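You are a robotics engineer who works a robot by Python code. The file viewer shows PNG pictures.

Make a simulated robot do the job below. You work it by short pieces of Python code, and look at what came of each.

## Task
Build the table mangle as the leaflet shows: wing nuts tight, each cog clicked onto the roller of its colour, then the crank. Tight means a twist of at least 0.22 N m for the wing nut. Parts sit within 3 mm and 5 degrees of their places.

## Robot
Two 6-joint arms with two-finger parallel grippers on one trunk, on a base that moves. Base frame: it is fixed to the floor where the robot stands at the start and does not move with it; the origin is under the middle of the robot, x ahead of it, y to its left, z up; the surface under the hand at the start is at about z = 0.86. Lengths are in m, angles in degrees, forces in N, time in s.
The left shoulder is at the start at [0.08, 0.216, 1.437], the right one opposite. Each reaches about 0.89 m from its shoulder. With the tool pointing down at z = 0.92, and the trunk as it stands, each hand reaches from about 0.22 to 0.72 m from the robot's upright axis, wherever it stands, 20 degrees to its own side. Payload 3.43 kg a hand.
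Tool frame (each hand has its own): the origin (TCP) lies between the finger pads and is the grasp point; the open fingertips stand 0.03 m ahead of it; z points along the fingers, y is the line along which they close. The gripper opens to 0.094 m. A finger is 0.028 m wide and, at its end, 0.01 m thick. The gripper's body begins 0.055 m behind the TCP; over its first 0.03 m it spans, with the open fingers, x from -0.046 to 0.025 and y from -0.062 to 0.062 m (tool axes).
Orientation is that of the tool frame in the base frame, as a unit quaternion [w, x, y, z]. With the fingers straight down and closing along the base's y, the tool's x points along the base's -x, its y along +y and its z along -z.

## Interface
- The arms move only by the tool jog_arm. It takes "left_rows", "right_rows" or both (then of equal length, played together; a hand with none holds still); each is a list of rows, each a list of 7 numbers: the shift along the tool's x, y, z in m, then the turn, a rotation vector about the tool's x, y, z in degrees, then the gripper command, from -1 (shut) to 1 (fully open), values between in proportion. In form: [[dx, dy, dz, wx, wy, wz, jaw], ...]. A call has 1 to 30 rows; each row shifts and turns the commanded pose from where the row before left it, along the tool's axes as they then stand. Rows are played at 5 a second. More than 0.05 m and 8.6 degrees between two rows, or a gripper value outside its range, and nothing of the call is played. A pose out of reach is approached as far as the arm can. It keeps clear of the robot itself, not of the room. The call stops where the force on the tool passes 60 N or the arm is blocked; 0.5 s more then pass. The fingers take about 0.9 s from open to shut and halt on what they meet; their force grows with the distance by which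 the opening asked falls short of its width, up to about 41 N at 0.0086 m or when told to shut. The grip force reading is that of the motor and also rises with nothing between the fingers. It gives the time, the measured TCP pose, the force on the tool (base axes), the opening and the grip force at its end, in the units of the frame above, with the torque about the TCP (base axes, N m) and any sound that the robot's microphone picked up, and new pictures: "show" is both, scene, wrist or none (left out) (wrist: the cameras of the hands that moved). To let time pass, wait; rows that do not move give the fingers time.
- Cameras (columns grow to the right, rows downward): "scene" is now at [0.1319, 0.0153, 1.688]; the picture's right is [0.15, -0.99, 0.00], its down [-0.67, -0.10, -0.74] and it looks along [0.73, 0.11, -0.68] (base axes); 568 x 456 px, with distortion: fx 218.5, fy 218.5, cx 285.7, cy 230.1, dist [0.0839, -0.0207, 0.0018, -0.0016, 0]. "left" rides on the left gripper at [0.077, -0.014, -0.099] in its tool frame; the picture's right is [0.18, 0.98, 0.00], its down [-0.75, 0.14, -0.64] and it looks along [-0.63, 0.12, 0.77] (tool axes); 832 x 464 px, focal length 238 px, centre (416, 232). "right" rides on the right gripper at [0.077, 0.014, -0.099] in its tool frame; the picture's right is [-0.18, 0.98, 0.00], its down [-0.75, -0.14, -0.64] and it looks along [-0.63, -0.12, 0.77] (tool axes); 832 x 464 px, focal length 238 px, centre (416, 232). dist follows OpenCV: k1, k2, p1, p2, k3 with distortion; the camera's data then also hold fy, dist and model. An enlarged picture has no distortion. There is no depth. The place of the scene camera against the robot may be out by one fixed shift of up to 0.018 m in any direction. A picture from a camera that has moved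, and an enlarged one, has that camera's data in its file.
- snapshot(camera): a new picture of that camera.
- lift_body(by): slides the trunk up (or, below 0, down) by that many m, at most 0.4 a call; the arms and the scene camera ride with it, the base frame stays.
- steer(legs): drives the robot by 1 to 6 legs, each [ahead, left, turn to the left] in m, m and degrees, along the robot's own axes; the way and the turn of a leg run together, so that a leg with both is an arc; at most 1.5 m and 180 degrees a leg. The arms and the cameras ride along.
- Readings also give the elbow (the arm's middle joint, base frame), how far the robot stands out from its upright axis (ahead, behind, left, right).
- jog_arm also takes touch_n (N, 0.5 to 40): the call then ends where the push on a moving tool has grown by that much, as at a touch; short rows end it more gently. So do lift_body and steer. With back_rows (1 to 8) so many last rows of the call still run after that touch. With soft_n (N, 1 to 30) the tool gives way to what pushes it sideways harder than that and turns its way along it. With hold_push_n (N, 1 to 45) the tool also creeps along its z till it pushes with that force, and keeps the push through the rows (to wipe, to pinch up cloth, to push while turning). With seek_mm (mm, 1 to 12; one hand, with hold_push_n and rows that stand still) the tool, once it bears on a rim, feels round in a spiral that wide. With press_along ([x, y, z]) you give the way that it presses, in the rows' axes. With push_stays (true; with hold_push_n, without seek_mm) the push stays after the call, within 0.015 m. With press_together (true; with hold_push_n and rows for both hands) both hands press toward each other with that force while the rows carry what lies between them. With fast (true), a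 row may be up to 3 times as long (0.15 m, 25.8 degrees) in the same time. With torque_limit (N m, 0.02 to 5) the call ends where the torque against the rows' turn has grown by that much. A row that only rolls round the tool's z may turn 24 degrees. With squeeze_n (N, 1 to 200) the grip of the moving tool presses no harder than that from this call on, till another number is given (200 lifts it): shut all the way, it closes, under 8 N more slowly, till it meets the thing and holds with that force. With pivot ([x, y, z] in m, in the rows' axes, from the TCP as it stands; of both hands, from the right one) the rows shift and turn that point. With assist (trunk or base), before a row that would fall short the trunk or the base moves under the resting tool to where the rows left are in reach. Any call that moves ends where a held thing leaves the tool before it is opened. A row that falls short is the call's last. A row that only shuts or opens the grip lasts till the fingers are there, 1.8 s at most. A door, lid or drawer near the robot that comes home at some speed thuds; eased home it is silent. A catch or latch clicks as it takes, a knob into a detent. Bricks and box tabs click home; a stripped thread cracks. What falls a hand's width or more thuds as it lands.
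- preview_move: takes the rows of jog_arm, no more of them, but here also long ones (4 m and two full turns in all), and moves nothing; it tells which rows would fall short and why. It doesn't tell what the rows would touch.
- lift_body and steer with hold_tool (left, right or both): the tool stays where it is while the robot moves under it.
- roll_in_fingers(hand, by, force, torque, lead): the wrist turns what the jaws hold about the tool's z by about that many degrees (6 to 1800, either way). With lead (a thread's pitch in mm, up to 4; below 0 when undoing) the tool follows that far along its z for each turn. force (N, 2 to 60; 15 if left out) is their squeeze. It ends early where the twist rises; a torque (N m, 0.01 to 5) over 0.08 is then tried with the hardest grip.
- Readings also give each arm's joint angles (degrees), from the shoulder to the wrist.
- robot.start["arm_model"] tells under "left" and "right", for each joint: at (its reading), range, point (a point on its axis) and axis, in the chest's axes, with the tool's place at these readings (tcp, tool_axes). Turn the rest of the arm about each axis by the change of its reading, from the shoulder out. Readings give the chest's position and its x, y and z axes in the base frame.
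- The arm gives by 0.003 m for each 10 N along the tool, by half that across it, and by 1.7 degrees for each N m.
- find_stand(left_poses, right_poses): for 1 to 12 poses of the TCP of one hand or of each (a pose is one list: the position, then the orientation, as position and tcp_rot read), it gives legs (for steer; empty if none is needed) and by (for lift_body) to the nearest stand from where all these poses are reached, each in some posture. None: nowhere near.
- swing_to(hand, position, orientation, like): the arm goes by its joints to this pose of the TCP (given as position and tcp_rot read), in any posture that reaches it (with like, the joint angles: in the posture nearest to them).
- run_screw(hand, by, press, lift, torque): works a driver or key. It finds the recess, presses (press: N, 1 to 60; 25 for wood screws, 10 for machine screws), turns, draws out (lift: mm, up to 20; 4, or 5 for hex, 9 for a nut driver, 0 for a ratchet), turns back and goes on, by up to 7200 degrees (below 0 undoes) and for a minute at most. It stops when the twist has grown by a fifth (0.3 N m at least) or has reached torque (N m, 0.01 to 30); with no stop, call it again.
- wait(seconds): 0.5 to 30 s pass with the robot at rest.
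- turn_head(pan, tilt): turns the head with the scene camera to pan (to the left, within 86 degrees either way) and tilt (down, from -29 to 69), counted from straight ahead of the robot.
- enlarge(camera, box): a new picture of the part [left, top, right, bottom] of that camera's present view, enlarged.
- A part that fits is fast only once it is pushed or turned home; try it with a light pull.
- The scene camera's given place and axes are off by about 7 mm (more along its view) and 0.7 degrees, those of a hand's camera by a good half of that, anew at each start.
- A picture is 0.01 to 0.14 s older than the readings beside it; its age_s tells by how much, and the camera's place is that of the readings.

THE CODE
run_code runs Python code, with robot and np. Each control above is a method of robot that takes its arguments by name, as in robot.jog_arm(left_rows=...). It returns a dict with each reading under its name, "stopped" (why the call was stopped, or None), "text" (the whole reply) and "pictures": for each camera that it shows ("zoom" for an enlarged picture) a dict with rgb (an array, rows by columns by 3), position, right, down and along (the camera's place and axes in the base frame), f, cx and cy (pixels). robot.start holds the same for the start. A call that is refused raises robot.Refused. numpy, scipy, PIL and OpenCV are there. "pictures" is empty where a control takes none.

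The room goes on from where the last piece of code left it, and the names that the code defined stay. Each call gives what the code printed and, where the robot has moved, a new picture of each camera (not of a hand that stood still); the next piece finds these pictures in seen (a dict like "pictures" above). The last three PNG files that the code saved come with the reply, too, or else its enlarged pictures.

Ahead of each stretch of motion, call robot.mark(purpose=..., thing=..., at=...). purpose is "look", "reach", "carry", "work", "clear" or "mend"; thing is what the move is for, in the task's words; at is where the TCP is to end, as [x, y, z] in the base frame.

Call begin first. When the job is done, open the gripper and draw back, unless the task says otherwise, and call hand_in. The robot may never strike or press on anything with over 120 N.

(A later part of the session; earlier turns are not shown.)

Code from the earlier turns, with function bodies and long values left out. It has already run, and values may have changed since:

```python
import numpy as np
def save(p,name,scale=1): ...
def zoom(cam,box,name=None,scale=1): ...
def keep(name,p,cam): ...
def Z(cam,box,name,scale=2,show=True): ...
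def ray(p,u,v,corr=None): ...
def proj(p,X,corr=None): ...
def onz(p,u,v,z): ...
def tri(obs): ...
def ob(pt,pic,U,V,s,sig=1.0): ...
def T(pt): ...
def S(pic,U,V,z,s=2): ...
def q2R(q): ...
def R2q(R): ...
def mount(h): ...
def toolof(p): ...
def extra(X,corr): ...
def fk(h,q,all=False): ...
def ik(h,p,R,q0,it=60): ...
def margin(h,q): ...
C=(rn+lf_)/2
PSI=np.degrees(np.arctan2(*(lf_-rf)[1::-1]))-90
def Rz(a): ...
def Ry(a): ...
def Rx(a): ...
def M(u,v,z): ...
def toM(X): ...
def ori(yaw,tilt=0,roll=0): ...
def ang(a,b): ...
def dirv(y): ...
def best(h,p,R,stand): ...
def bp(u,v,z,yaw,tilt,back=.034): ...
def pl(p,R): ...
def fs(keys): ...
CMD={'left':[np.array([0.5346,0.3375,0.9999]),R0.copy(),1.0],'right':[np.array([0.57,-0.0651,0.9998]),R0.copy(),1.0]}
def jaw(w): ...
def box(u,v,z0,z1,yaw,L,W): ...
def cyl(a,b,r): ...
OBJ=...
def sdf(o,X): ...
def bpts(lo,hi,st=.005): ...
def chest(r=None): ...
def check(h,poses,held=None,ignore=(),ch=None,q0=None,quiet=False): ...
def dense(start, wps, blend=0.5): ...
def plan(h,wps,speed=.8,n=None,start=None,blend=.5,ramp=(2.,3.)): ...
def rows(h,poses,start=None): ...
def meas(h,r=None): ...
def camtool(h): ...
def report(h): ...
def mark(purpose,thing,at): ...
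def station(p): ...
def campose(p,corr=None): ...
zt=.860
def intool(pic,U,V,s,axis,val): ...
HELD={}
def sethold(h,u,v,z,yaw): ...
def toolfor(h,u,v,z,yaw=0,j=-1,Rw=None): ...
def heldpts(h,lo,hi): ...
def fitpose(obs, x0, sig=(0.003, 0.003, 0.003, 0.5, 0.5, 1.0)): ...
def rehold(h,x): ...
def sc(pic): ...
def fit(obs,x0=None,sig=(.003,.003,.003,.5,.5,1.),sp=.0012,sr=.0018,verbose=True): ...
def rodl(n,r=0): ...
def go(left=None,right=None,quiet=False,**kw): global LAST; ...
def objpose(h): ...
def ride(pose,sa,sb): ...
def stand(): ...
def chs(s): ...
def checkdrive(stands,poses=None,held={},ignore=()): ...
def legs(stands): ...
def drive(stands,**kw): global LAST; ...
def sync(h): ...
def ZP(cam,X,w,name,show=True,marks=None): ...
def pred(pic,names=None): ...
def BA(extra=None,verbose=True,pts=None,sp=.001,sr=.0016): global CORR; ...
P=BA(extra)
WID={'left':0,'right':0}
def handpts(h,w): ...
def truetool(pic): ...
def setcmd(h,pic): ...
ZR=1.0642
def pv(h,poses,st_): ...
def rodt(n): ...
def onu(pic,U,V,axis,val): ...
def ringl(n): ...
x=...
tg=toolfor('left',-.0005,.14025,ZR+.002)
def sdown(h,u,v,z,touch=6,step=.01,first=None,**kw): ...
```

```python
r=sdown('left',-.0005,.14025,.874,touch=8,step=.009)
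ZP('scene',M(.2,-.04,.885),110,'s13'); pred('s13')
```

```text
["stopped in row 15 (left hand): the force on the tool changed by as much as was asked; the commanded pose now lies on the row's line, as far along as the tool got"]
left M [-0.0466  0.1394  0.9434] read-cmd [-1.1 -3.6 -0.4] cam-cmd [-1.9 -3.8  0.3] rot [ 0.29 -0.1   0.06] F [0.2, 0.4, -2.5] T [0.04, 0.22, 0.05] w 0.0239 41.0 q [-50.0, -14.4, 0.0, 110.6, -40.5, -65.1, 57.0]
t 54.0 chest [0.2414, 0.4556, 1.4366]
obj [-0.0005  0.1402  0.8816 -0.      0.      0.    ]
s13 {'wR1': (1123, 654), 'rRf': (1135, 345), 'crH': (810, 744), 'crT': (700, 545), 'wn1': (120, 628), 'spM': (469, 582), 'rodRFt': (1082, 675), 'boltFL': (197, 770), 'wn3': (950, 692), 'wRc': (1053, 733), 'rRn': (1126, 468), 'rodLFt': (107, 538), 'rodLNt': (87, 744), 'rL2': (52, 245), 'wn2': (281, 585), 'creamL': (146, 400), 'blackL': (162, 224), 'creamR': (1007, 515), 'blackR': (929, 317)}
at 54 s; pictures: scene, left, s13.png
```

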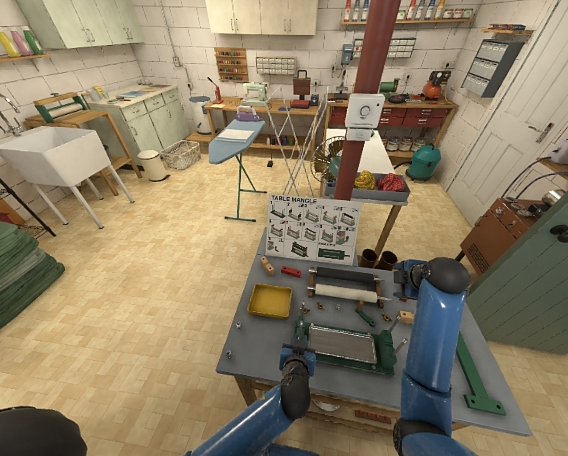

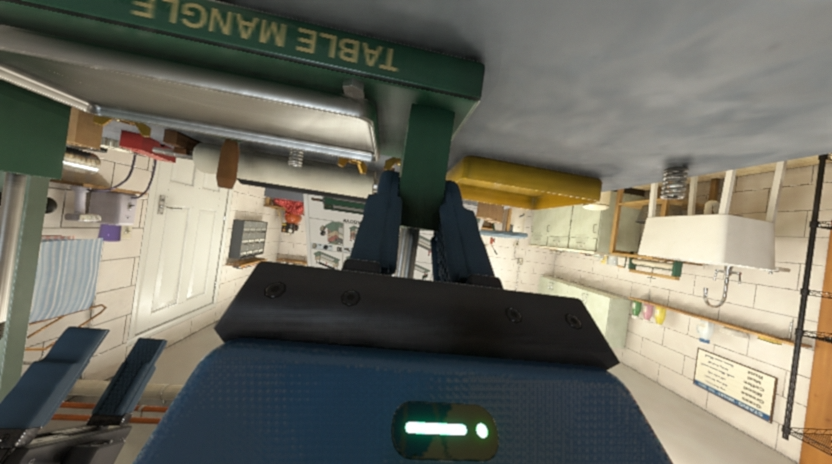

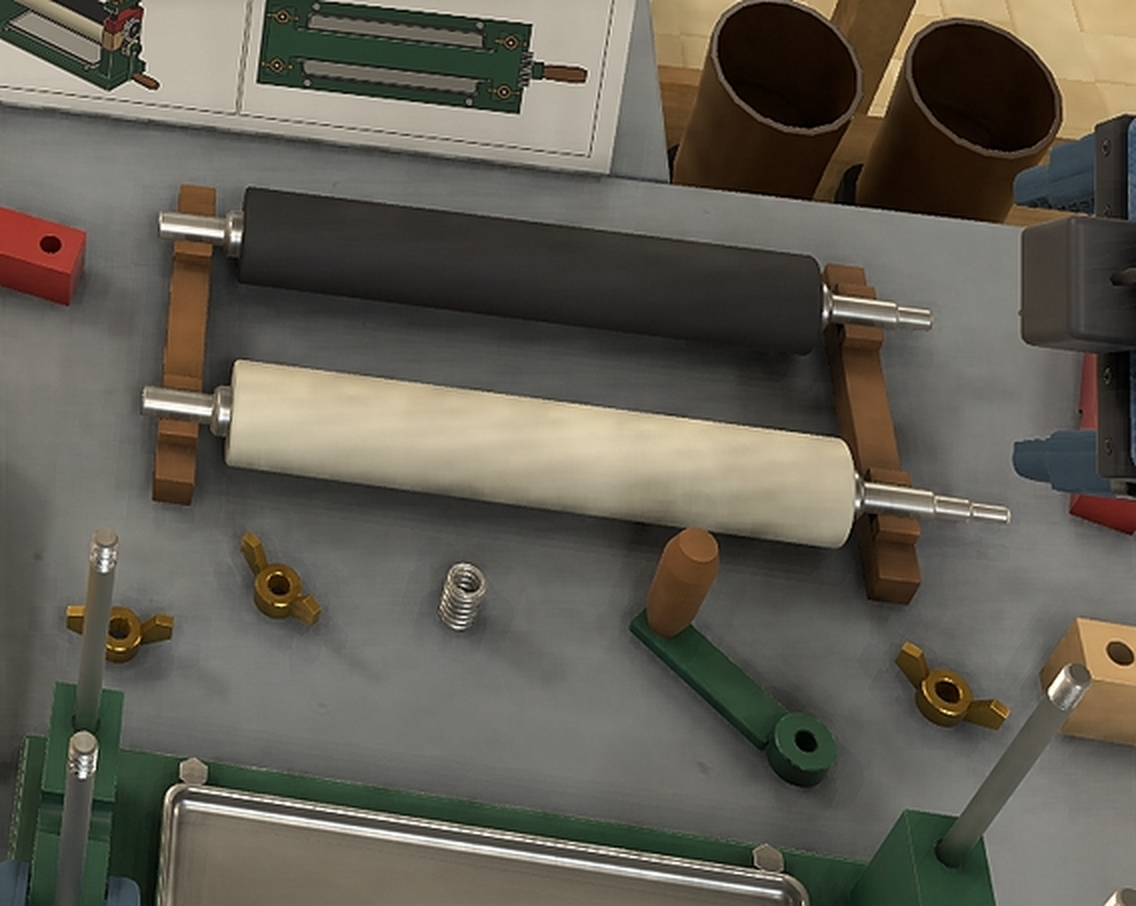

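```python
OBJ['gL']=box(0,.14,.880,.9445,0,.09,.024)
x=fit([('P','wR1','s13',1121,653),('P','crH','s13',806,741),('P','crT','s13',697,543),('P','wn2','s13',278,584),('P','spM','s13',465,578,.3),('P','wn3','s13',946,690),('P','rL2','s13',51,244),('P','boltFL','s13',193,769),('P',rodt('RF'),'s13',1075,673,.4),('P',rodt('LF'),'s13',104,538,.4),('P',rodt('LN'),'s13',84,741,.4)])
AX=([0,-.2,0],[0,.2,0])
xc=fit([('l',AX,'s13',150,401),('l',AX,'s13',205,406),('l',AX,'s13',900,502),('l',AX,'s13',1003,514),('l',AX,'r1a',960,586),('l',AX,'r1a',1070,568),('l',AX,'l12',470,379),('l',AX,'l12',400,364),('l',AX,'r10',89,65),('l',AX,'r10',98,190),('l',AX,'r5a',410,256),
 ('P','wR1','s13',1121,653),('P','crH','s13',806,741),('P','wn2','s13',278,584),('P','wn3','s13',946,690),('P','rL2','s13',51,244),('P',rodt('RF'),'s13',1075,673,.4),('P',rodt('LN'),'s13',84,741,.4),
 ('P','wR1','r1a',890,613),('P','wn3','r1a',1067,466),('P','cogB','r1a',368.5,172.5),('P','wL2','l12',935,644,.4),('P','rL1','l12',753,591,.4),('P','wn2','l12',274,74),('P','wn1','l12',543,27),
 ('P','wn3','r10',297,116),('P','crH','r10',367,286),('P',rodt('RF'),'r10',556,538,.3),('P',rodt('RN'),'r10',1158,607,.3),('P','wR1','r5a',231,193),('P','rRf','r5a',287,456),('P','crT','r5a',900,164)],[.2,-.03,.885,0,0,0],sig=(.005,1e-5,.005,.5,.001,1))
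for n,(U,V) in {'Lend':(143,400),'Lcollar':(216,407),'Lbody':(230,409),'Rbody':(855,494),'Rcollar':(864,496),'sh1':(934,505),'sh2':(972,510),'Rend':(1011,515)}.items(): print(n,onu('s13',U,V,2,xc[2]))
for n,(U,V) in {'Lend':(160,223),'Lcollar':(229,231),'Rcollar':(833,306),'sh1':(897,315),'Rend':(933,319)}.items(): print('black',n,onu('s13',U,V,2,xc[2]))
print(onu('l12',388,360,2,xc[2]),onu('l12',487,381,2,xc[2]),onu('l12',365,345,2,xc[2]))
for U in (1098,1017,973): print(onu('r1a',U,568+(1070-U)*.16,0,xc[0]))
for U,V in ((103,224),(95,146),(92,99),(88,50)): print(onu('r10',U,V,2,xc[2]))
```

```text
pose [0. 0. 0. 0. 0. 0.] sd [3. 3. 3.] [0.5 0.5 1. ]
 res [-2.3  0.6  1.   0.6  0.4  0.4  0.6 -1.   2.3  1.7  0.9  0.4 -2.4  0.2  1.1 -1.7  1.5 -0.6 -0.2 -2.1 -0.8 -0. ]
  scene [ 0.4 -1.5  0.8] [ 0.04  0.07 -0.01]
pose [ 0.1984 -0.03    0.8866  0.6032 -0.      0.537 ] sd [0.28 0.01 0.28] [0.1 0.  0.1]
 res [-2.3  2.4 -2.6  0.8 -0.7  1.3 -0.5  0.6 -0.3  2.1 -0.6 -2.   1.1  1.4  0.8  1.3 -1.2  1.3  0.8 -1.3  0.4  1.6 -0.8 -0.3 -0.7 -1.2 -1.1  1.2  0.2  0.1  0.5
 -0.3  0.4 -0.3  1.   1.4  0.7 -1.2 -1.6  0.4 -1.8  0.6  0.1  0.3 -0.1 -1.  -0.5  0.   0.2  0.2  0.3 -0.1  0. ]
  left [-0.6  0.3 -0.7] [-0.02  0.16  0.01]
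  right [-0.3 -0.4 -0.2] [ 0.01  0.02 -0.05]
  right [-0.8  0.6 -1.1] [-0.08  0.02  0.01]
  right [ 0.3 -1.4 -0.6] [-0.04 -0.04  0.05]
  scene [-0.4 -1.   0.7] [0.01 0.03 0.01]
Lend [0.1975 0.131  0.8866]
Lcollar [0.1989 0.1015 0.8866]
Lbody [0.1989 0.0958 0.8866]
Rbody [ 0.199  -0.1491  0.8866]
Rcollar [ 0.1986 -0.1524  0.8866]
sh1 [ 0.1989 -0.179   0.8866]
sh2 [ 0.1989 -0.1933  0.8866]
Rend [ 0.1991 -0.2079  0.8866]
black Lend [0.2876 0.1312 0.8866]
black Lcollar [0.2881 0.1013 0.8866]
black Rcollar [ 0.2891 -0.1527  0.8866]
black sh1 [ 0.2887 -0.1786  0.8866]
black Rend [ 0.289  -0.1933  0.8866]
[0.1989 0.1033 0.8866] [0.1985 0.132  0.8866] [0.1949 0.0966 0.8866]
[ 0.1984 -0.1517  0.886 ]
[ 0.1984 -0.1788  0.8853]
[ 0.1984 -0.1938  0.885 ]
[ 0.1984 -0.1512  0.8866]
[ 0.1992 -0.1779  0.8866]
[ 0.1989 -0.1925  0.8866]
[ 0.199  -0.2069  0.8866]
at 54 s; pictures: none, as the robot has not moved
```

```python
print([onu('s7b',*a,2,.880) for a in [(150,452),(535,503),(520,785),(100,715)]],onu('s7b',505,812,2,zt))
OBJ['ytray']=box(.14,.275,zt,.884,0,.125,.17)
OBJ['cream']=cyl([.1988,-.146,.886],[.1988,.097,.886],.021); OBJ['black']=cyl([.2886,-.146,.886],[.2886,.097,.886],.021)
OBJ['crank']=cyl([.1426,-.0758,zt],[.1426,-.0758,.926],.01)
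sync('right')
p0,R0_,_=CMD['left']; WID['left']=0
pL=[(p0,R0_,jaw(.04))]+plan('left',[(p0-R0_[:,2]*.075+M(0,.02,0)-C,R0_,jaw(.046))],start=(p0,R0_,jaw(.04)),speed=.5)
Rg=ori(0,5,-90); g=M(.1988,-.027,.886)-Rg[:,2]*.018
pR=plan('right',[(g-Rg[:,2]*.13,ori(0,12,-90),jaw(.062)),(g-Rg[:,2]*.03,Rg,jaw(.062))],ramp=(2,3))
check('left',pL); check('right',pR); check('right',[(g,Rg,jaw(.062))]); print(robot.preview_move(right_rows=rows('right',pR+[(g,Rg,0)]))['text'])
```

```text
[array([0.1838, 0.3513, 0.88  ]), array([0.1862, 0.1929, 0.88  ]), array([0.0664, 0.1916, 0.88  ]), array([0.0673, 0.3491, 0.88  ])] [0.0652 0.1951 0.86  ]
left rows 7 min margin (21, 6, [-58.0, -23.0, 0.0, 126.0, -42.0, -75.0, 59.0]) end q [-58.0, -23.0, 0.0, 126.0, -42.0, -75.0, 59.0] | near: {'fing-gL': (0, 2), 'fing-rodLN': (8, 2)}
right rows 9 min margin (10, 0, [7.0, 16.0, 0.0, 120.0, 4.0, -105.0, -95.0]) end q [-6.0, 34.0, 0.0, 59.0, -1.0, -88.0, -84.0] | near: {'fing-cream': (15, 8)}
right rows 1 min margin (33, 0, [-6.0, 36.0, 0.0, 51.0, -1.0, -82.0, -84.0]) end q [-6.0, 36.0, 0.0, 51.0, -1.0, -82.0, -84.0] | near: {'fing-cream': (10, 0), 'fing-table': (10, 0), 'fing-sp3': (11, 0)}
every row is in reach
at 54 s; pictures: scene
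```

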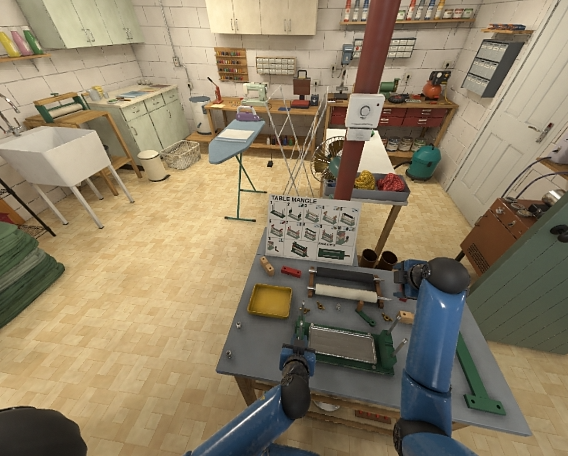

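```python
sync('left'); p0,R0_,_=CMD['left']
pL=[(p0,R0_,jaw(.04))]+plan('left',[(p0-R0_[:,2]*.045,R0_,jaw(.046)),(p0-R0_[:,2]*.06+M(0,.03,0.01)-C,R0_,jaw(.046))],start=(p0,R0_,jaw(.04)),speed=.4)
check('left',pL); t=robot.preview_move(left_rows=rows('left',pL))['text']; print(t)
if 'every' in t:
    mark('reach','cream roller',g)
    r=go(left=pL,right=pR)
    Z('right',[300,60,560,260],'r14',1.5); pred('r14')
```

```text
left rows 8 min margin (21, 7, [-54.0, -23.0, 0.0, 126.0, -41.0, -73.0, 56.0]) end q [-54.0, -23.0, 0.0, 126.0, -41.0, -73.0, 56.0] | near: {'fing-gL': (7, 0), 'fing-rodLN': (15, 0)}
every row is in reach
left M [-0.0912  0.1691  0.9935] read-cmd [1.4 0.4 1.1] cam-cmd [ 1.1 -0.8  2. ] rot [ 0.09 -0.11  0.1 ] F [-0.2, -0.2, -0.8] T [-0.02, 0.01, 0.03] w 0.0458 0.1 q [-54.2, -22.3, 0.0, 125.4, -40.5, -72.9, 55.5]
right M [ 0.1952 -0.0276  0.9332] read-cmd [ 1.7 -0.2  0.6] cam-cmd [ 0.5 -0.7 -0.6] rot [ 0.17  0.2  -0.01] F [-0.1, -1.0, -0.8] T [0.02, 0.02, -0.01] w 0.062 0.1 q [-6.1, 34.7, 0.0, 58.0, -0.3, -87.8, -83.8]
t 57.0 chest [0.2407, 0.456, 1.4367]
r14 {'crT': (935, 185), 'spM': (875, 518), 'wn2': (869, 691)}
at 57 s; pictures: scene, right, left, r14.png
```

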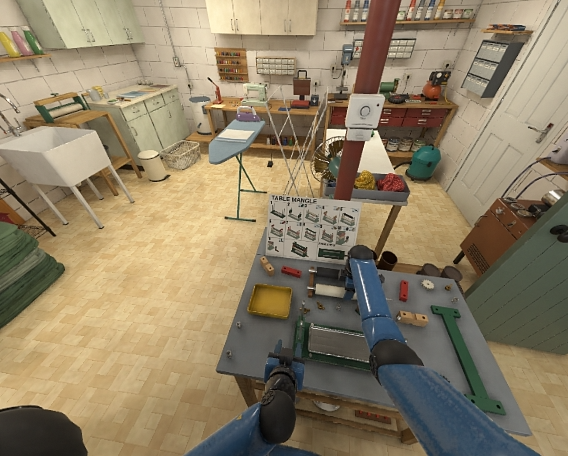

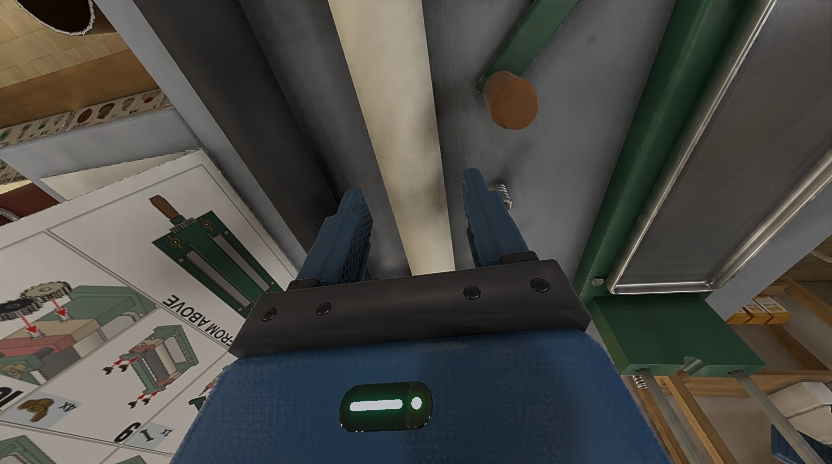

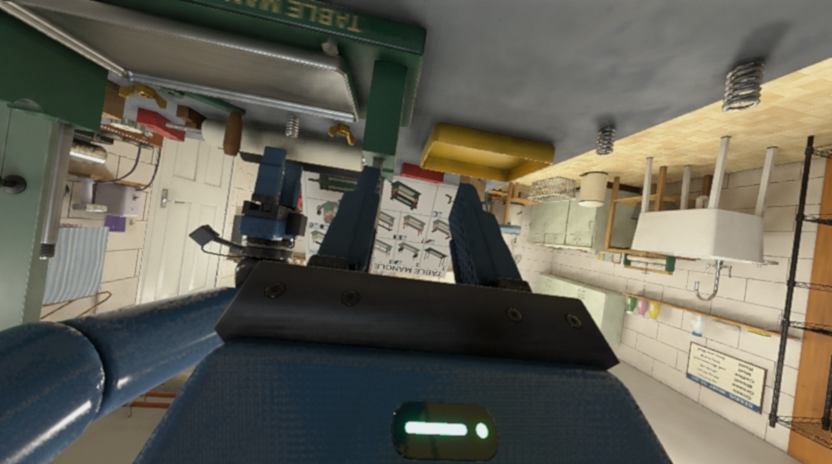

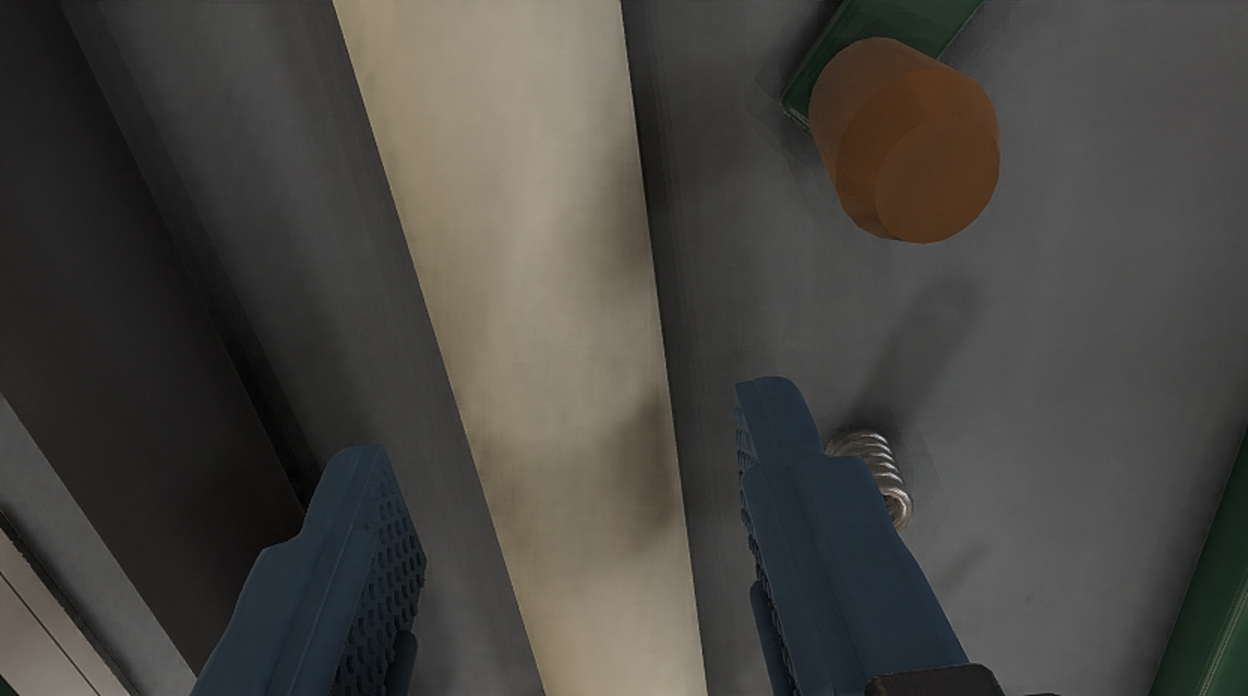

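```python
AXR=([0,-.2,0],[0,.2,0],.021)
x=fit([('l',AXR,'r14',334,2),('l',AXR,'r14',545,694),('l',AXR,'r14',621,2),('l',AXR,'r14',706,694),('P','crT','r14',937,181,.4)],[.1988,-.0247,.886,.3,0,.1],sig=(.0004,1e-5,.001,.2,.001,.1))
t,R=truetool('r14'); print(toM(t),toM(CMD['right'][0]))
CMD['right'][0]=t
r=go(right=plan('right',[(g,Rg,jaw(.054))],n=4,ramp=(1,2))+[(g,Rg,-1)])
```

```text
pose [ 0.1994 -0.0247  0.8839  0.2311 -0.      0.119 ] sd [0.31 0.01 0.8 ] [0.18 0.   0.08]
 res [-0.3 -1.4 -1.  -1.4  1.1  1.1]
  right [ 0.  -0.1  1.6] [0.04 0.01 0.02]
[ 0.1952 -0.0276  0.9349] [ 0.1946 -0.027   0.9338]
right M [ 0.1964 -0.0256  0.9041] read-cmd [ 0.5  1.  -1.1] cam-cmd [-0.6  1.5  0.1] rot [ 0.22 -0.02 -0.07] F [3.0, 0.0, 1.8] T [0.01, -0.07, -0.03] w 0.0414 40.6 q [-6.2, 35.8, 0.0, 50.6, -0.3, -81.4, -83.7]
t 59.1 chest [0.2411, 0.4561, 1.4367]
at 59 s; pictures: scene, right
```

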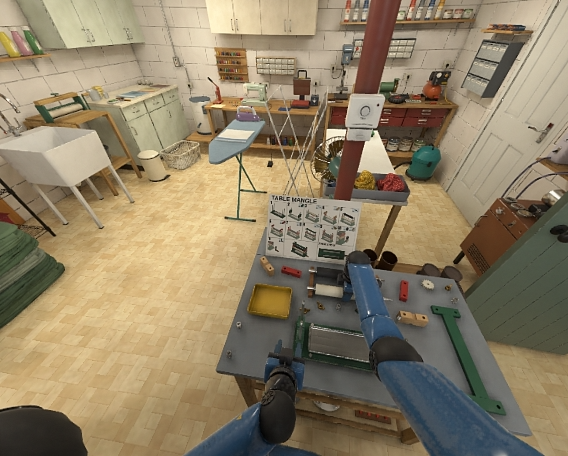

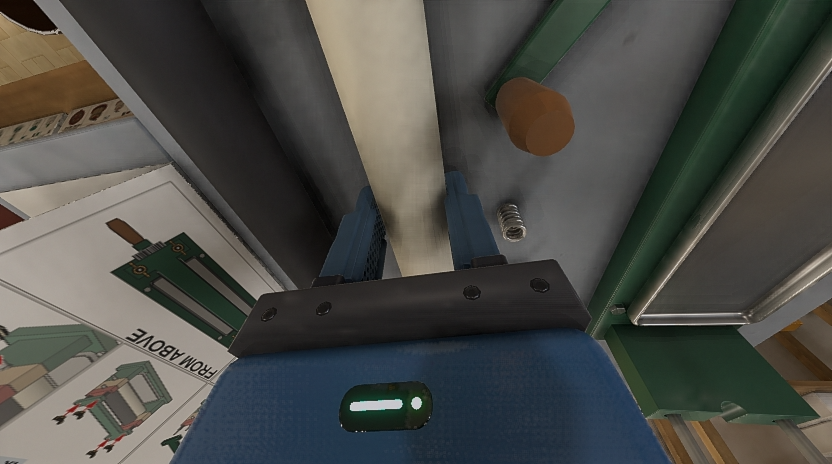

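```python
WID['right']=.042
sethold('right',.1990,-.0247,.8852,0)
def rollpose(h,u,v,z,tilt,t0=5,yaw=0,rx=0): return toolfor(h,u,v,z,Rw=Rz(PSI+yaw)@Rx(rx)@Ry(-(tilt-t0)))
def cylpts(segs):
    out=[]
    for a,b,r in segs:
        for y in np.linspace(a,b,max(2,int(abs(b-a)/.006))):
            out+=[[r*np.cos(t),y,r*np.sin(t)] for t in np.linspace(0,2*np.pi,12,endpoint=False)]
    return np.array(out)
RP=cylpts([(-.121,.121,.021),(-.1272,.1272,.01),(-.183,.157,.006)])
def hp(h,pts): t,Ro=HELD[h]; return pts@Ro.T+t
tg=rollpose('right',-.0004,.0002,.965,18)
pR=plan('right',[rollpose('right',.199,-.0247,.96,8),rollpose('right',.13,-.01,1.11,28),(*rollpose('right',0,0,1.11,32),.35),tg],ramp=(2,4),speed=.7)
check('right',pR,held=hp('right',RP),ignore=['cream']); t=robot.preview_move(right_rows=rows('right',pR))['text']; print(t)
```

```text
right rows 17 min margin (5, 9, [-15.0, 8.0, 0.0, 132.0, -8.0, -110.0, -80.0]) end q [-16.0, -4.0, 0.0, 119.0, -5.0, -98.0, -76.0] | near: {'held-cradL': (-1, 0), 'held-cradR': (1, 0), 'held-gL': (7, 16), 'held-gR': (7, 16), 'held-table': (13, 0), 'held-rodLN': (18, 16), 'held-rodLF': (18, 11), 'held-rodRF': (18, 11), 'held-rodRN': (18, 12), 'fing-table': (20, 0)}
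every row is in reach
at 59 s; pictures: scene
```

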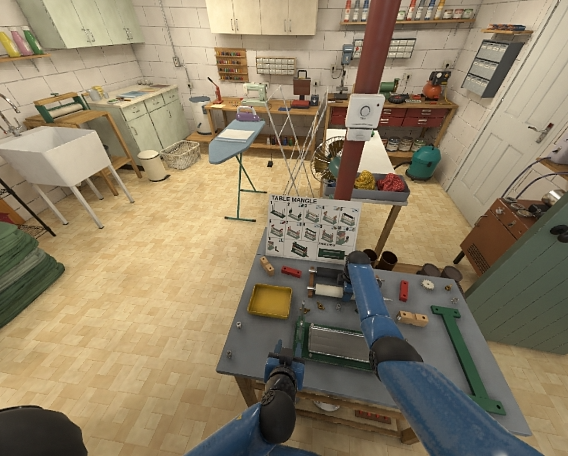

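```python
tg=rollpose('right',-.0004,.0002,.97,18)
pR=plan('right',[rollpose('right',.199,-.0247,.96,8),rollpose('right',.13,-.01,1.115,28),(*rollpose('right',0,0,1.115,32),.33),tg],ramp=(2,4),speed=.65)
check('right',pR,held=hp('right',RP),ignore=['cream'])
mark('carry','cream roller',rollpose('right',0,0,.9445,18)[0])
r=go(right=pR)
ZP('scene',M(0,.13,.96),60,'s15a'); ZP('scene',M(0,-.15,.96),60,'s15b'); ZP('left',M(0,.12,.96),200,'l15')
```

```text
right rows 18 min margin (4, 10, [-16.0, 7.0, 0.0, 135.0, -9.0, -111.0, -80.0]) end q [-16.0, -3.0, 0.0, 120.0, -5.0, -99.0, -76.0] | near: {'held-cradL': (-1, 0), 'held-cradR': (0, 0), 'held-gL': (8, 17), 'held-gR': (9, 17), 'held-table': (12, 0), 'held-rodLN': (18, 17), 'held-rodLF': (18, 12), 'held-rodRN': (18, 13), 'held-rodRF': (18, 12), 'fing-table': (19, 0)}
right M [-0.0067 -0.0026  0.9871] read-cmd [ 0.3 -0.2 -1.1] cam-cmd [-0.4 -0.4 -0.8] rot [-0.08  0.4  -0.05] F [0.0, 0.7, -5.8] T [0.0, 0.04, 0.02] w 0.0414 40.2 q [-15.6, -3.1, 0.0, 119.8, -4.8, -99.7, -75.9]
t 63.2 chest [0.241, 0.4558, 1.4367]
at 63 s; pictures: scene, right, s15a.png, s15b.png, l15.png
```

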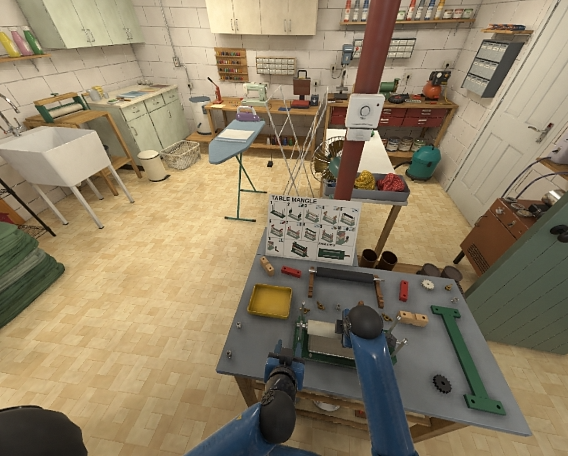

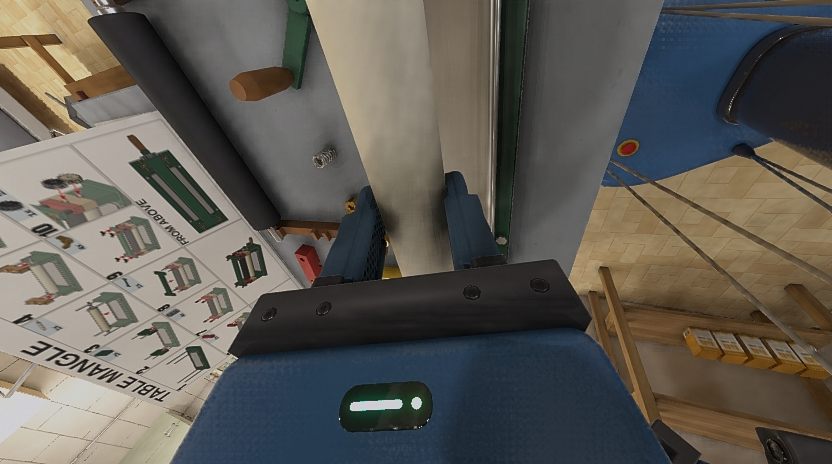

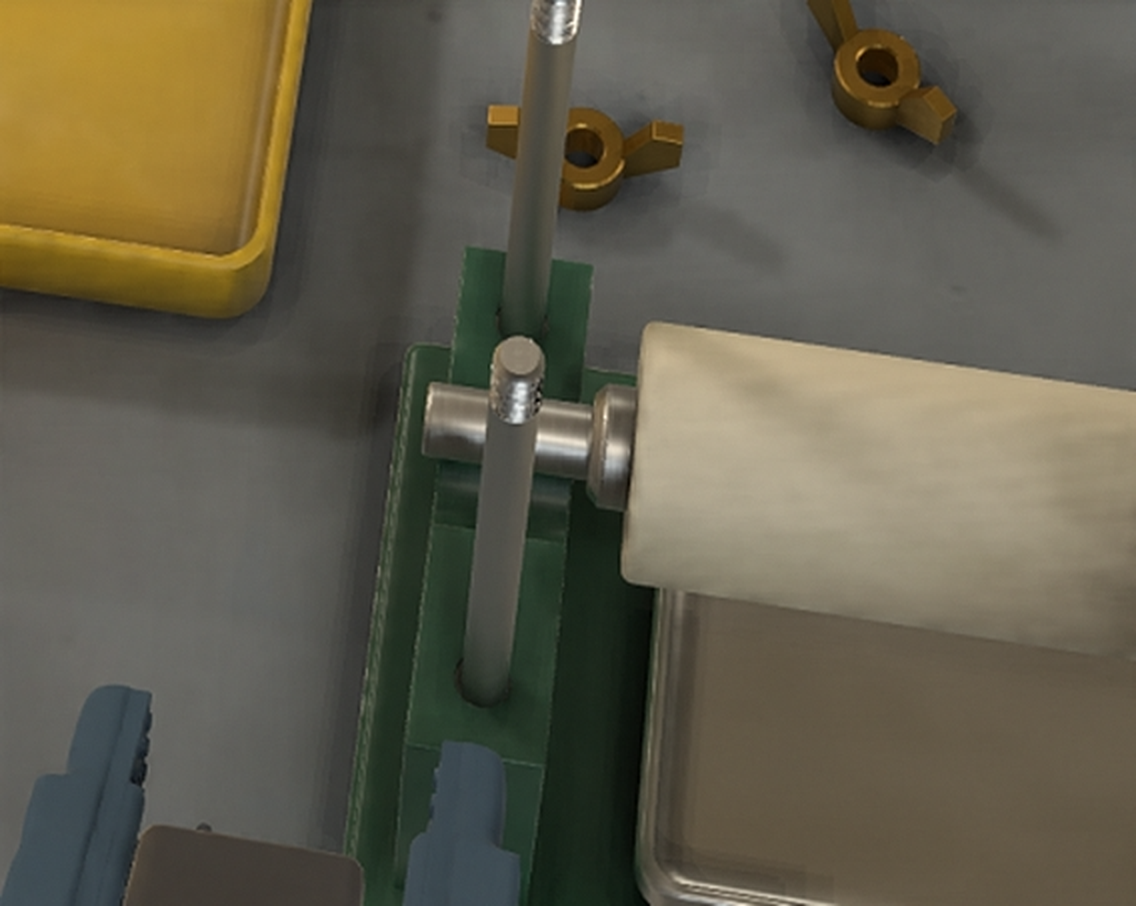

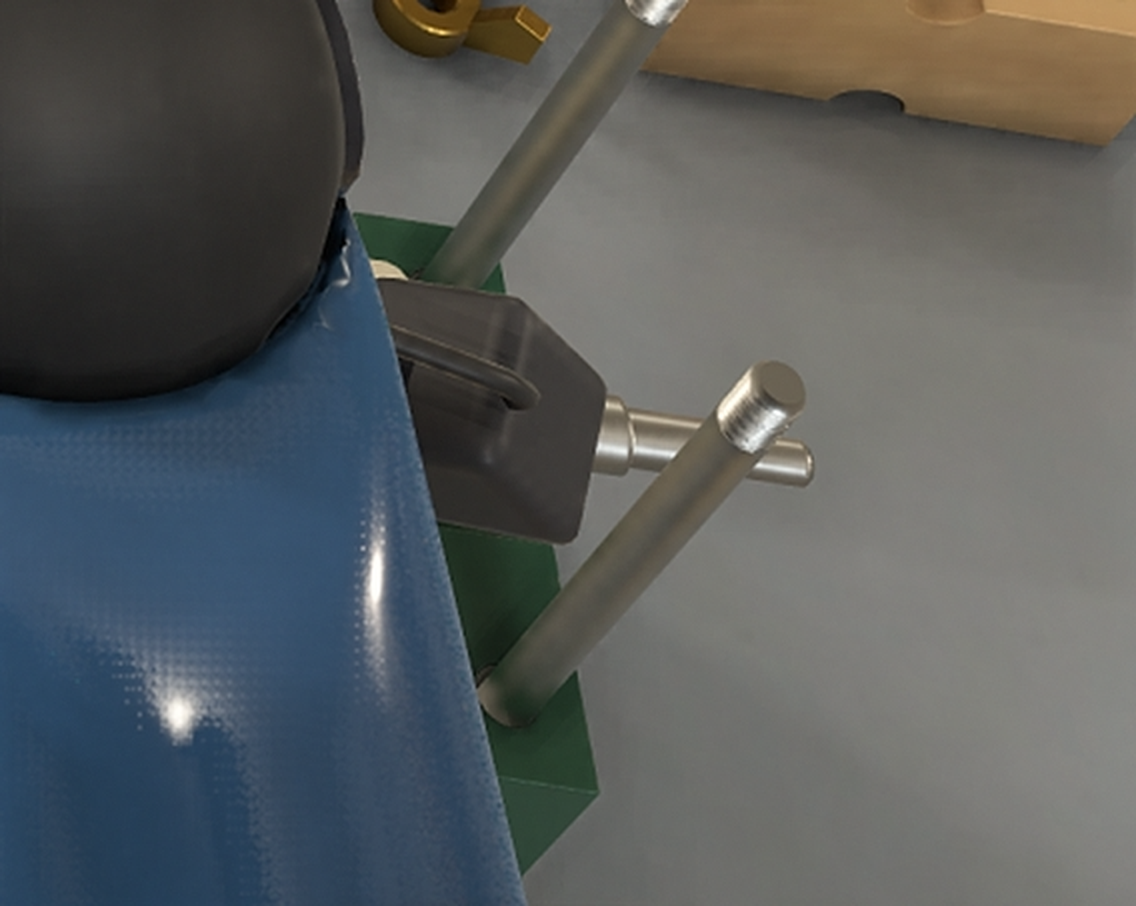

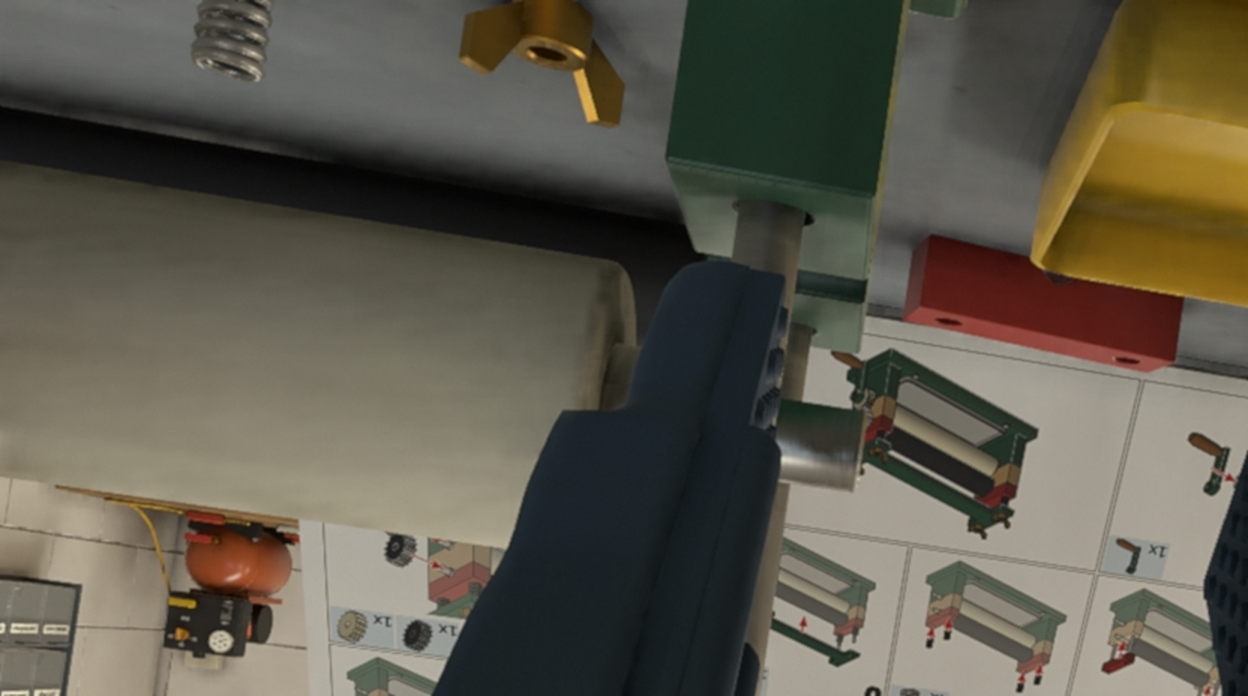

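```python
x=fit([('p',[0,.1272,0],'s15a',591,443),('p',[0,.156,0],'s15a',426,419,.3),('p',[0,-.1828,0],'s15b',812,465,.3),('p',[0,-.1538,0],'s15b',627,436,.3),('p',[0,.156,0],'l15',858,451,.4),
 ('l',AXR,'l15',2,163),('l',AXR,'l15',600,261),('l',AXR,'l15',2,476),
 ('P',rodt('LN'),'s15a',519,356),('P',rodt('RN'),'s15b',779,382),('P','wn2','s15a',877,66,.3),('P','wn1','s15a',582,147,.3),('L',rodl('LN'),'s15a',486,680),('L',rodl('RN'),'s15b',515,690),
 ('P','wn2','l15',549,54,.3),('P','rL1','l15',1127,360,.4),('P','rL2','l15',949,321,.4),('L',rodl('LN'),'l15',768,215)],[0,0,.97,0,0,0],sig=(.003,.003,.003,1,.001,1))
print([onu('s15a',*a,2,.9445) for a in [(592,267),(544,764),(466,246),(408,744)]],onu('s15b',598,792,2,.9445),onu('s15b',500,265,2,.9445))
print('notch',onu('s15a',567,540,2,.9445),onu('s15a',433,525,2,.9445))
```

```text
pose [ 0.0003 -0.0012  0.9687 -0.7514 -0.     -0.1931] sd [0.26 0.18 0.38] [0.14 0.   0.1 ]
 res [ 0.9  0.   0.3 -0.4  0.1 -0.2 -1.3  1.5  0.1  0.  -0.2 -1.1 -1.7  0.3 -0.2  0.9 -0.6  0.6  0.2 -0.5 -0.   1.2 -0.   0.5  0.7 -0.1  0.5  0.4 -0.4  0.7]
  left [-2.8  1.5 -1.2] [-0.1   0.16 -0.08]
  scene [-0.  -0.7  0.2] [ 0.05  0.   -0.11]
[array([0.0438, 0.1285, 0.9445]), array([-0.0446,  0.1287,  0.9445]), array([0.0442, 0.1519, 0.9445]), array([-0.0449,  0.1518,  0.9445])] [-0.0453 -0.1506  0.9445] [ 0.0383 -0.1508  0.9445]
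notch [-0.0066  0.1284  0.9445] [-0.0077  0.1519  0.9445]
at 63 s; pictures: none, as the robot has not moved
```

```python
def rehold_rel(h,x):
    # x: measured centre and small rotation of the held part; the present commanded orientation stands for it
    rehold(h,x)
rehold('right',[x[0],x[1],x[2],x[3],0,x[5]])
r=sdown('right',-.0003,.0007,.939,touch=8,step=.005,first=.962)
ZP('scene',M(0,.13,.95),60,'s16a'); ZP('scene',M(0,-.15,.95),60,'s16b')
```

```text
["stopped in row 6 (right hand): the force on the tool changed by as much as was asked; the commanded pose now lies on the row's line, as far along as the tool got"]
right M [-0.0078 -0.0001  0.9652] read-cmd [-0.1  1.1 -0.8] cam-cmd [-0.9  0.5  0.7] rot [-0.35  0.26  0.01] F [-0.7, 0.4, -4.9] T [-0.08, 0.04, 0.07] w 0.0414 41.3 q [-15.8, -4.6, 0.0, 116.9, -4.4, -95.0, -75.5]
t 65.2 chest [0.2413, 0.456, 1.4366]
obj [-0.0003  0.0007  0.9453 -0.      0.      0.    ]
at 65 s; pictures: scene, right, s16a.png, s16b.png
```

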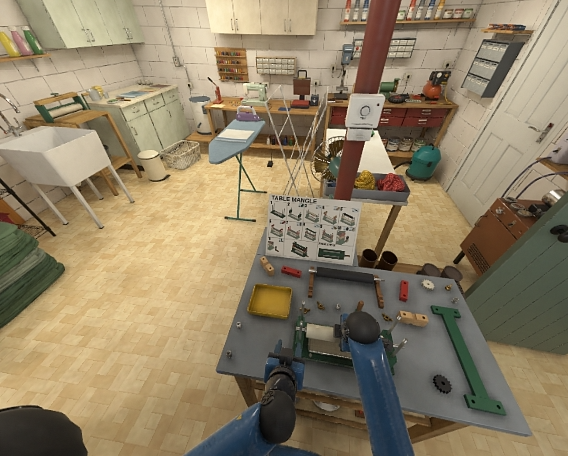

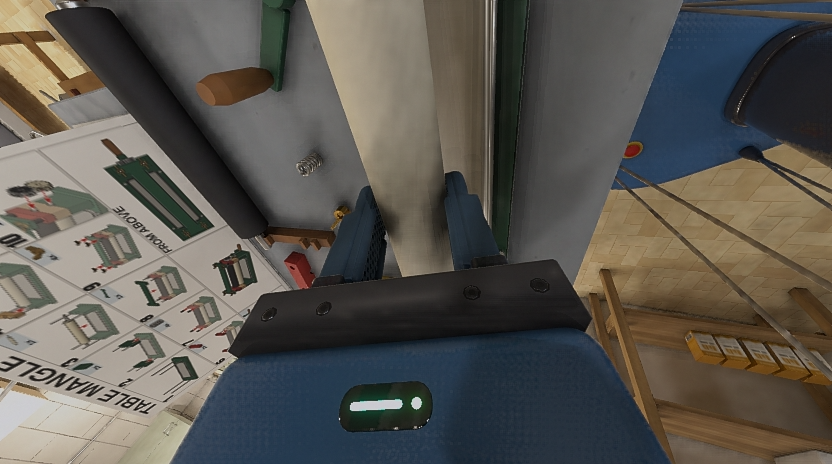

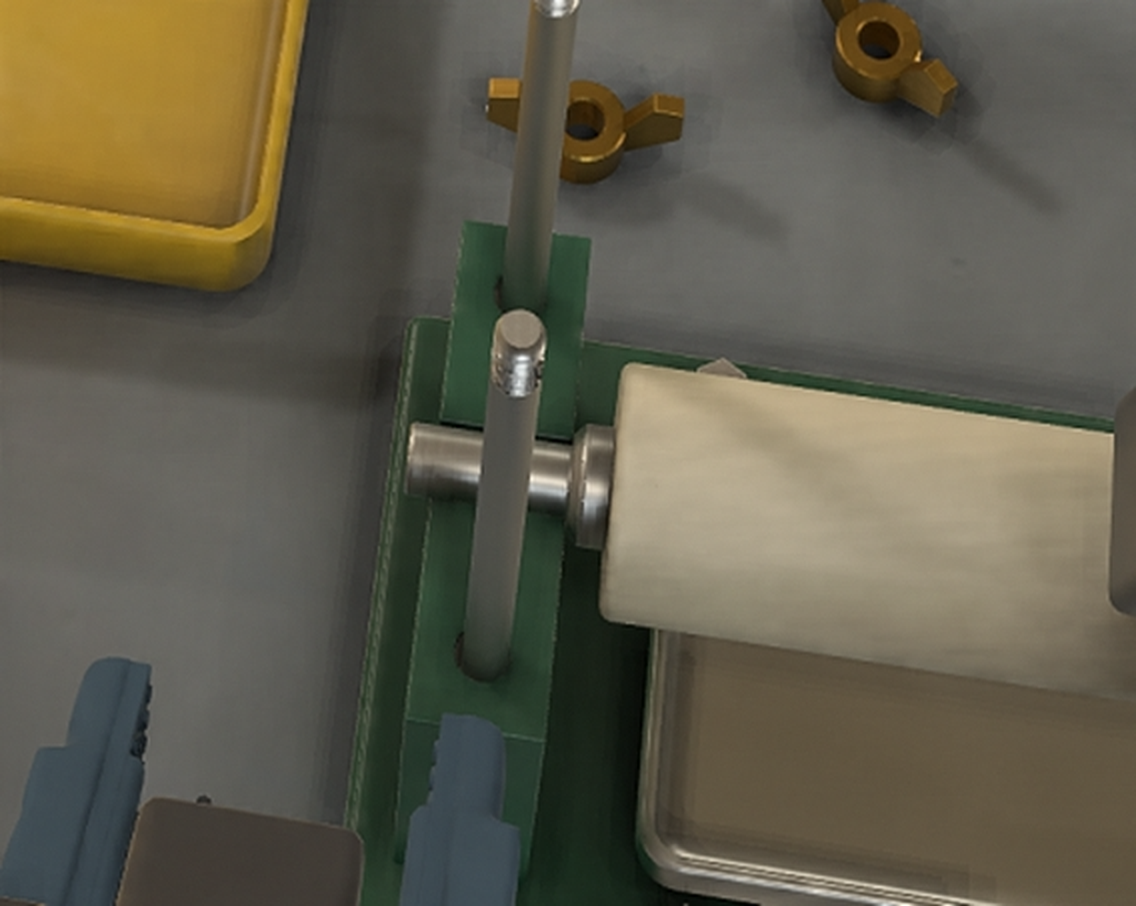

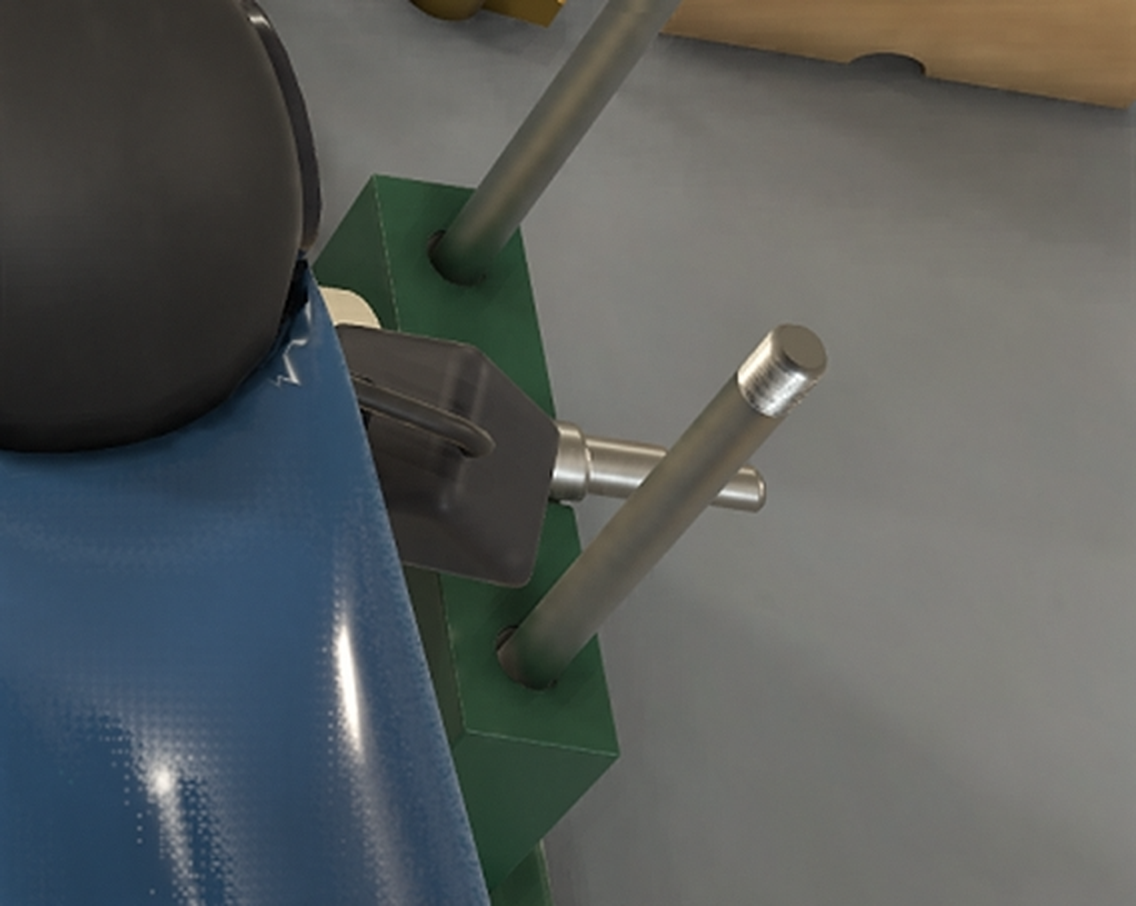

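```python
OBJ['cream']=cyl([0,-.121,.9445],[0,.122,.9445],.021); OBJ['creamS']=cyl([0,-.183,.9445],[0,.157,.9445],.006)
WID['right']=0; sync('right'); sync('left')
a,b=toM(P['wL2']),toM(P['wL1']); cwL=(a+b)/2; ywL=ang(P['wL2'],P['wL1']); print(cwL,ywL)
OBJ['wL']=box(cwL[0],cwL[1],zt,.902,ywL,.09,.024)
g,Rg=bp(cwL[0],cwL[1],.9028,ywL,42,.0445)
pL=plan('left',[(M(-.07,.27,1.01),ori(15,45),jaw(.046)),(g-Rg[:,2]*.11+[0,0,.0],Rg,jaw(.046),.4),(g,Rg,jaw(.046))],ramp=(2,4))
p0,R0_,_=CMD['right']
wR_=(M(.115,-.14,1.105),ori(85,20)@Rx(0),jaw(.046))
for tl in [(20,0),(20,15),(25,25),(30,25)]:
    print(tl,best('right',M(.115,-.14,1.105),Rz(PSI)@Ry(-tl[1])@Rz(-PSI)@ori(89,tl[0]),stand())[0])
wR_=(M(.115,-.14,1.11),Rz(PSI)@Ry(-22)@Rz(-PSI)@ori(89,20),jaw(.046))
pR=[(p0,R0_,jaw(.06))]+plan('right',[(p0+[0,0,.06],R0_,jaw(.06)),(M(.05,-.02,1.12),ori(0,28,-90),jaw(.055)),wR_],start=(p0,R0_,jaw(.06)))
check('left',pL); check('right',pR)
print(robot.preview_move(left_rows=rows('left',pL))['text'],robot.preview_move(right_rows=rows('right',pR))['text'])
```

```text
[0.2845 0.3234 0.9012] 42.16442156331014
(20, 0) -11.861582061244292
(20, 15) -1.7050966216150982
(25, 25) 6.653565403713287
(30, 25) 6.658591405122252
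left rows 15 min margin (17, 2, [-40.0, -23.0, 0.0, 130.0, -35.0, -76.0, 50.0]) end q [-15.0, 36.0, 0.0, 41.0, -41.0, -58.0, 74.0] | near: {'cam-rodLF': (-2, 8), 'fing-rL': (7, 13), 'cam-rodLN': (9, 7), 'cam-ytray': (10, 14), 'fing-wL': (11, 13), 'fing-table': (11, 14), 'wrist-rodLF': (12, 8), 'body-rodLF': (15, 7), 'fore-rodLF': (15, 10), 'fing-ytray': (17, 13)}
right rows 11 min margin (3, 8, [12.0, 18.0, 0.0, 115.0, 22.0, -112.0, -92.0]) end q [16.0, 21.0, 0.0, 109.0, 28.0, -112.0, -95.0] | near: {'fing-cream': (7, 1)}
every row is in reach every row is in reach
at 65 s; pictures: scene
```

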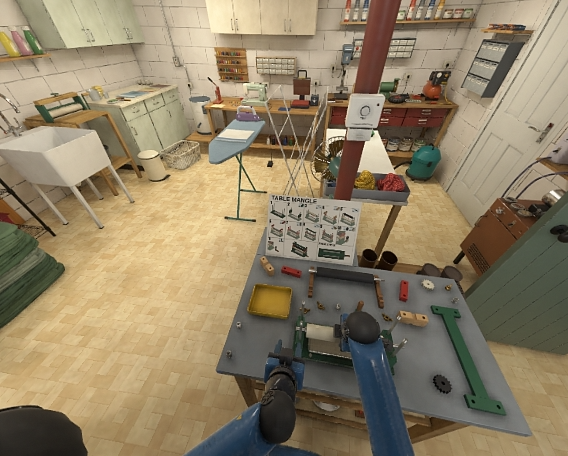

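```python
pL=plan('left',[(M(-.07,.27,1.01),ori(5,45),jaw(.042)),(M(.16,.29,1.0),ori(15,42),jaw(.042)),(g-Rg[:,2]*.06,Rg,jaw(.042),.45),(g,Rg,jaw(.042))],ramp=(2,4))
check('left',pL)
t=robot.preview_move(left_rows=rows('left',pL))['text']; print(t)
```

```text
left rows 16 min margin (15, 2, [-36.0, -26.0, 0.0, 132.0, -30.0, -70.0, 41.0]) end q [-15.0, 36.0, 0.0, 41.0, -41.0, -58.0, 74.0] | near: {'fing-rL': (9, 14), 'fing-wL': (9, 15), 'cam-ytray': (10, 15), 'fing-table': (11, 15), 'fing-ytray': (18, 14)}
every row is in reach
at 65 s; pictures: scene
```

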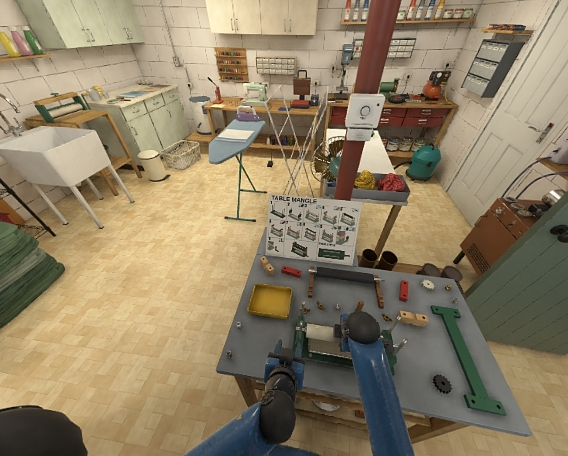

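```python
pL=plan('left',[(M(-.07,.27,1.01),ori(5,45),jaw(.042)),(M(.16,.29,1.0),ori(15,42),jaw(.042)),(g-Rg[:,2]*.07,Rg,jaw(.042),.45),(g-Rg[:,2]*.022,Rg,jaw(.042))],ramp=(2,4))
check('left',pL)
mark('reach','wooden block (left)',g)
r=go(left=pL,right=pR)
Z('left',[330,70,540,240],'l17',1.5); pred('l17')
```

```text
left rows 15 min margin (15, 2, [-35.0, -26.0, 0.0, 132.0, -29.0, -69.0, 40.0]) end q [-17.0, 32.0, 0.0, 50.0, -40.0, -64.0, 71.0] | near: {'fing-wL': (9, 14), 'fing-rL': (15, 14), 'fore-rodLF': (19, 11)}
left M [0.2399 0.2838 0.9192] read-cmd [ 0.   1.9 -1.9] cam-cmd [-0.7  0.3  0.1] rot [ 0.13 -0.11 -0.01] F [-0.8, -0.7, 0.3] T [-0.01, -0.01, -0.03] w 0.043 0.0 q [-16.5, 32.3, 0.0, 50.0, -39.8, -63.6, 71.0]
right M [ 0.1134 -0.1391  1.1084] read-cmd [-0.1 -0.7 -0.8] cam-cmd [-1.5  1.1 -1.6] rot [ 0.22  0.21 -0.01] F [0.1, 0.6, 0.6] T [0.01, 0.01, 0.02] w 0.0454 0.0 q [16.5, 21.2, 0.0, 108.3, 27.5, -111.5, -95.1]
t 68.5 chest [0.2407, 0.4558, 1.4367]
l17 {'rodRFt': (906, 495), 'rodRNt': (746, 512), 'rodLNt': (16, 64), 'wL1': (500, 618), 'wL2': (537, 548), 'rL1': (107, 291)}
at 69 s; pictures: scene, right, left, l17.png
```

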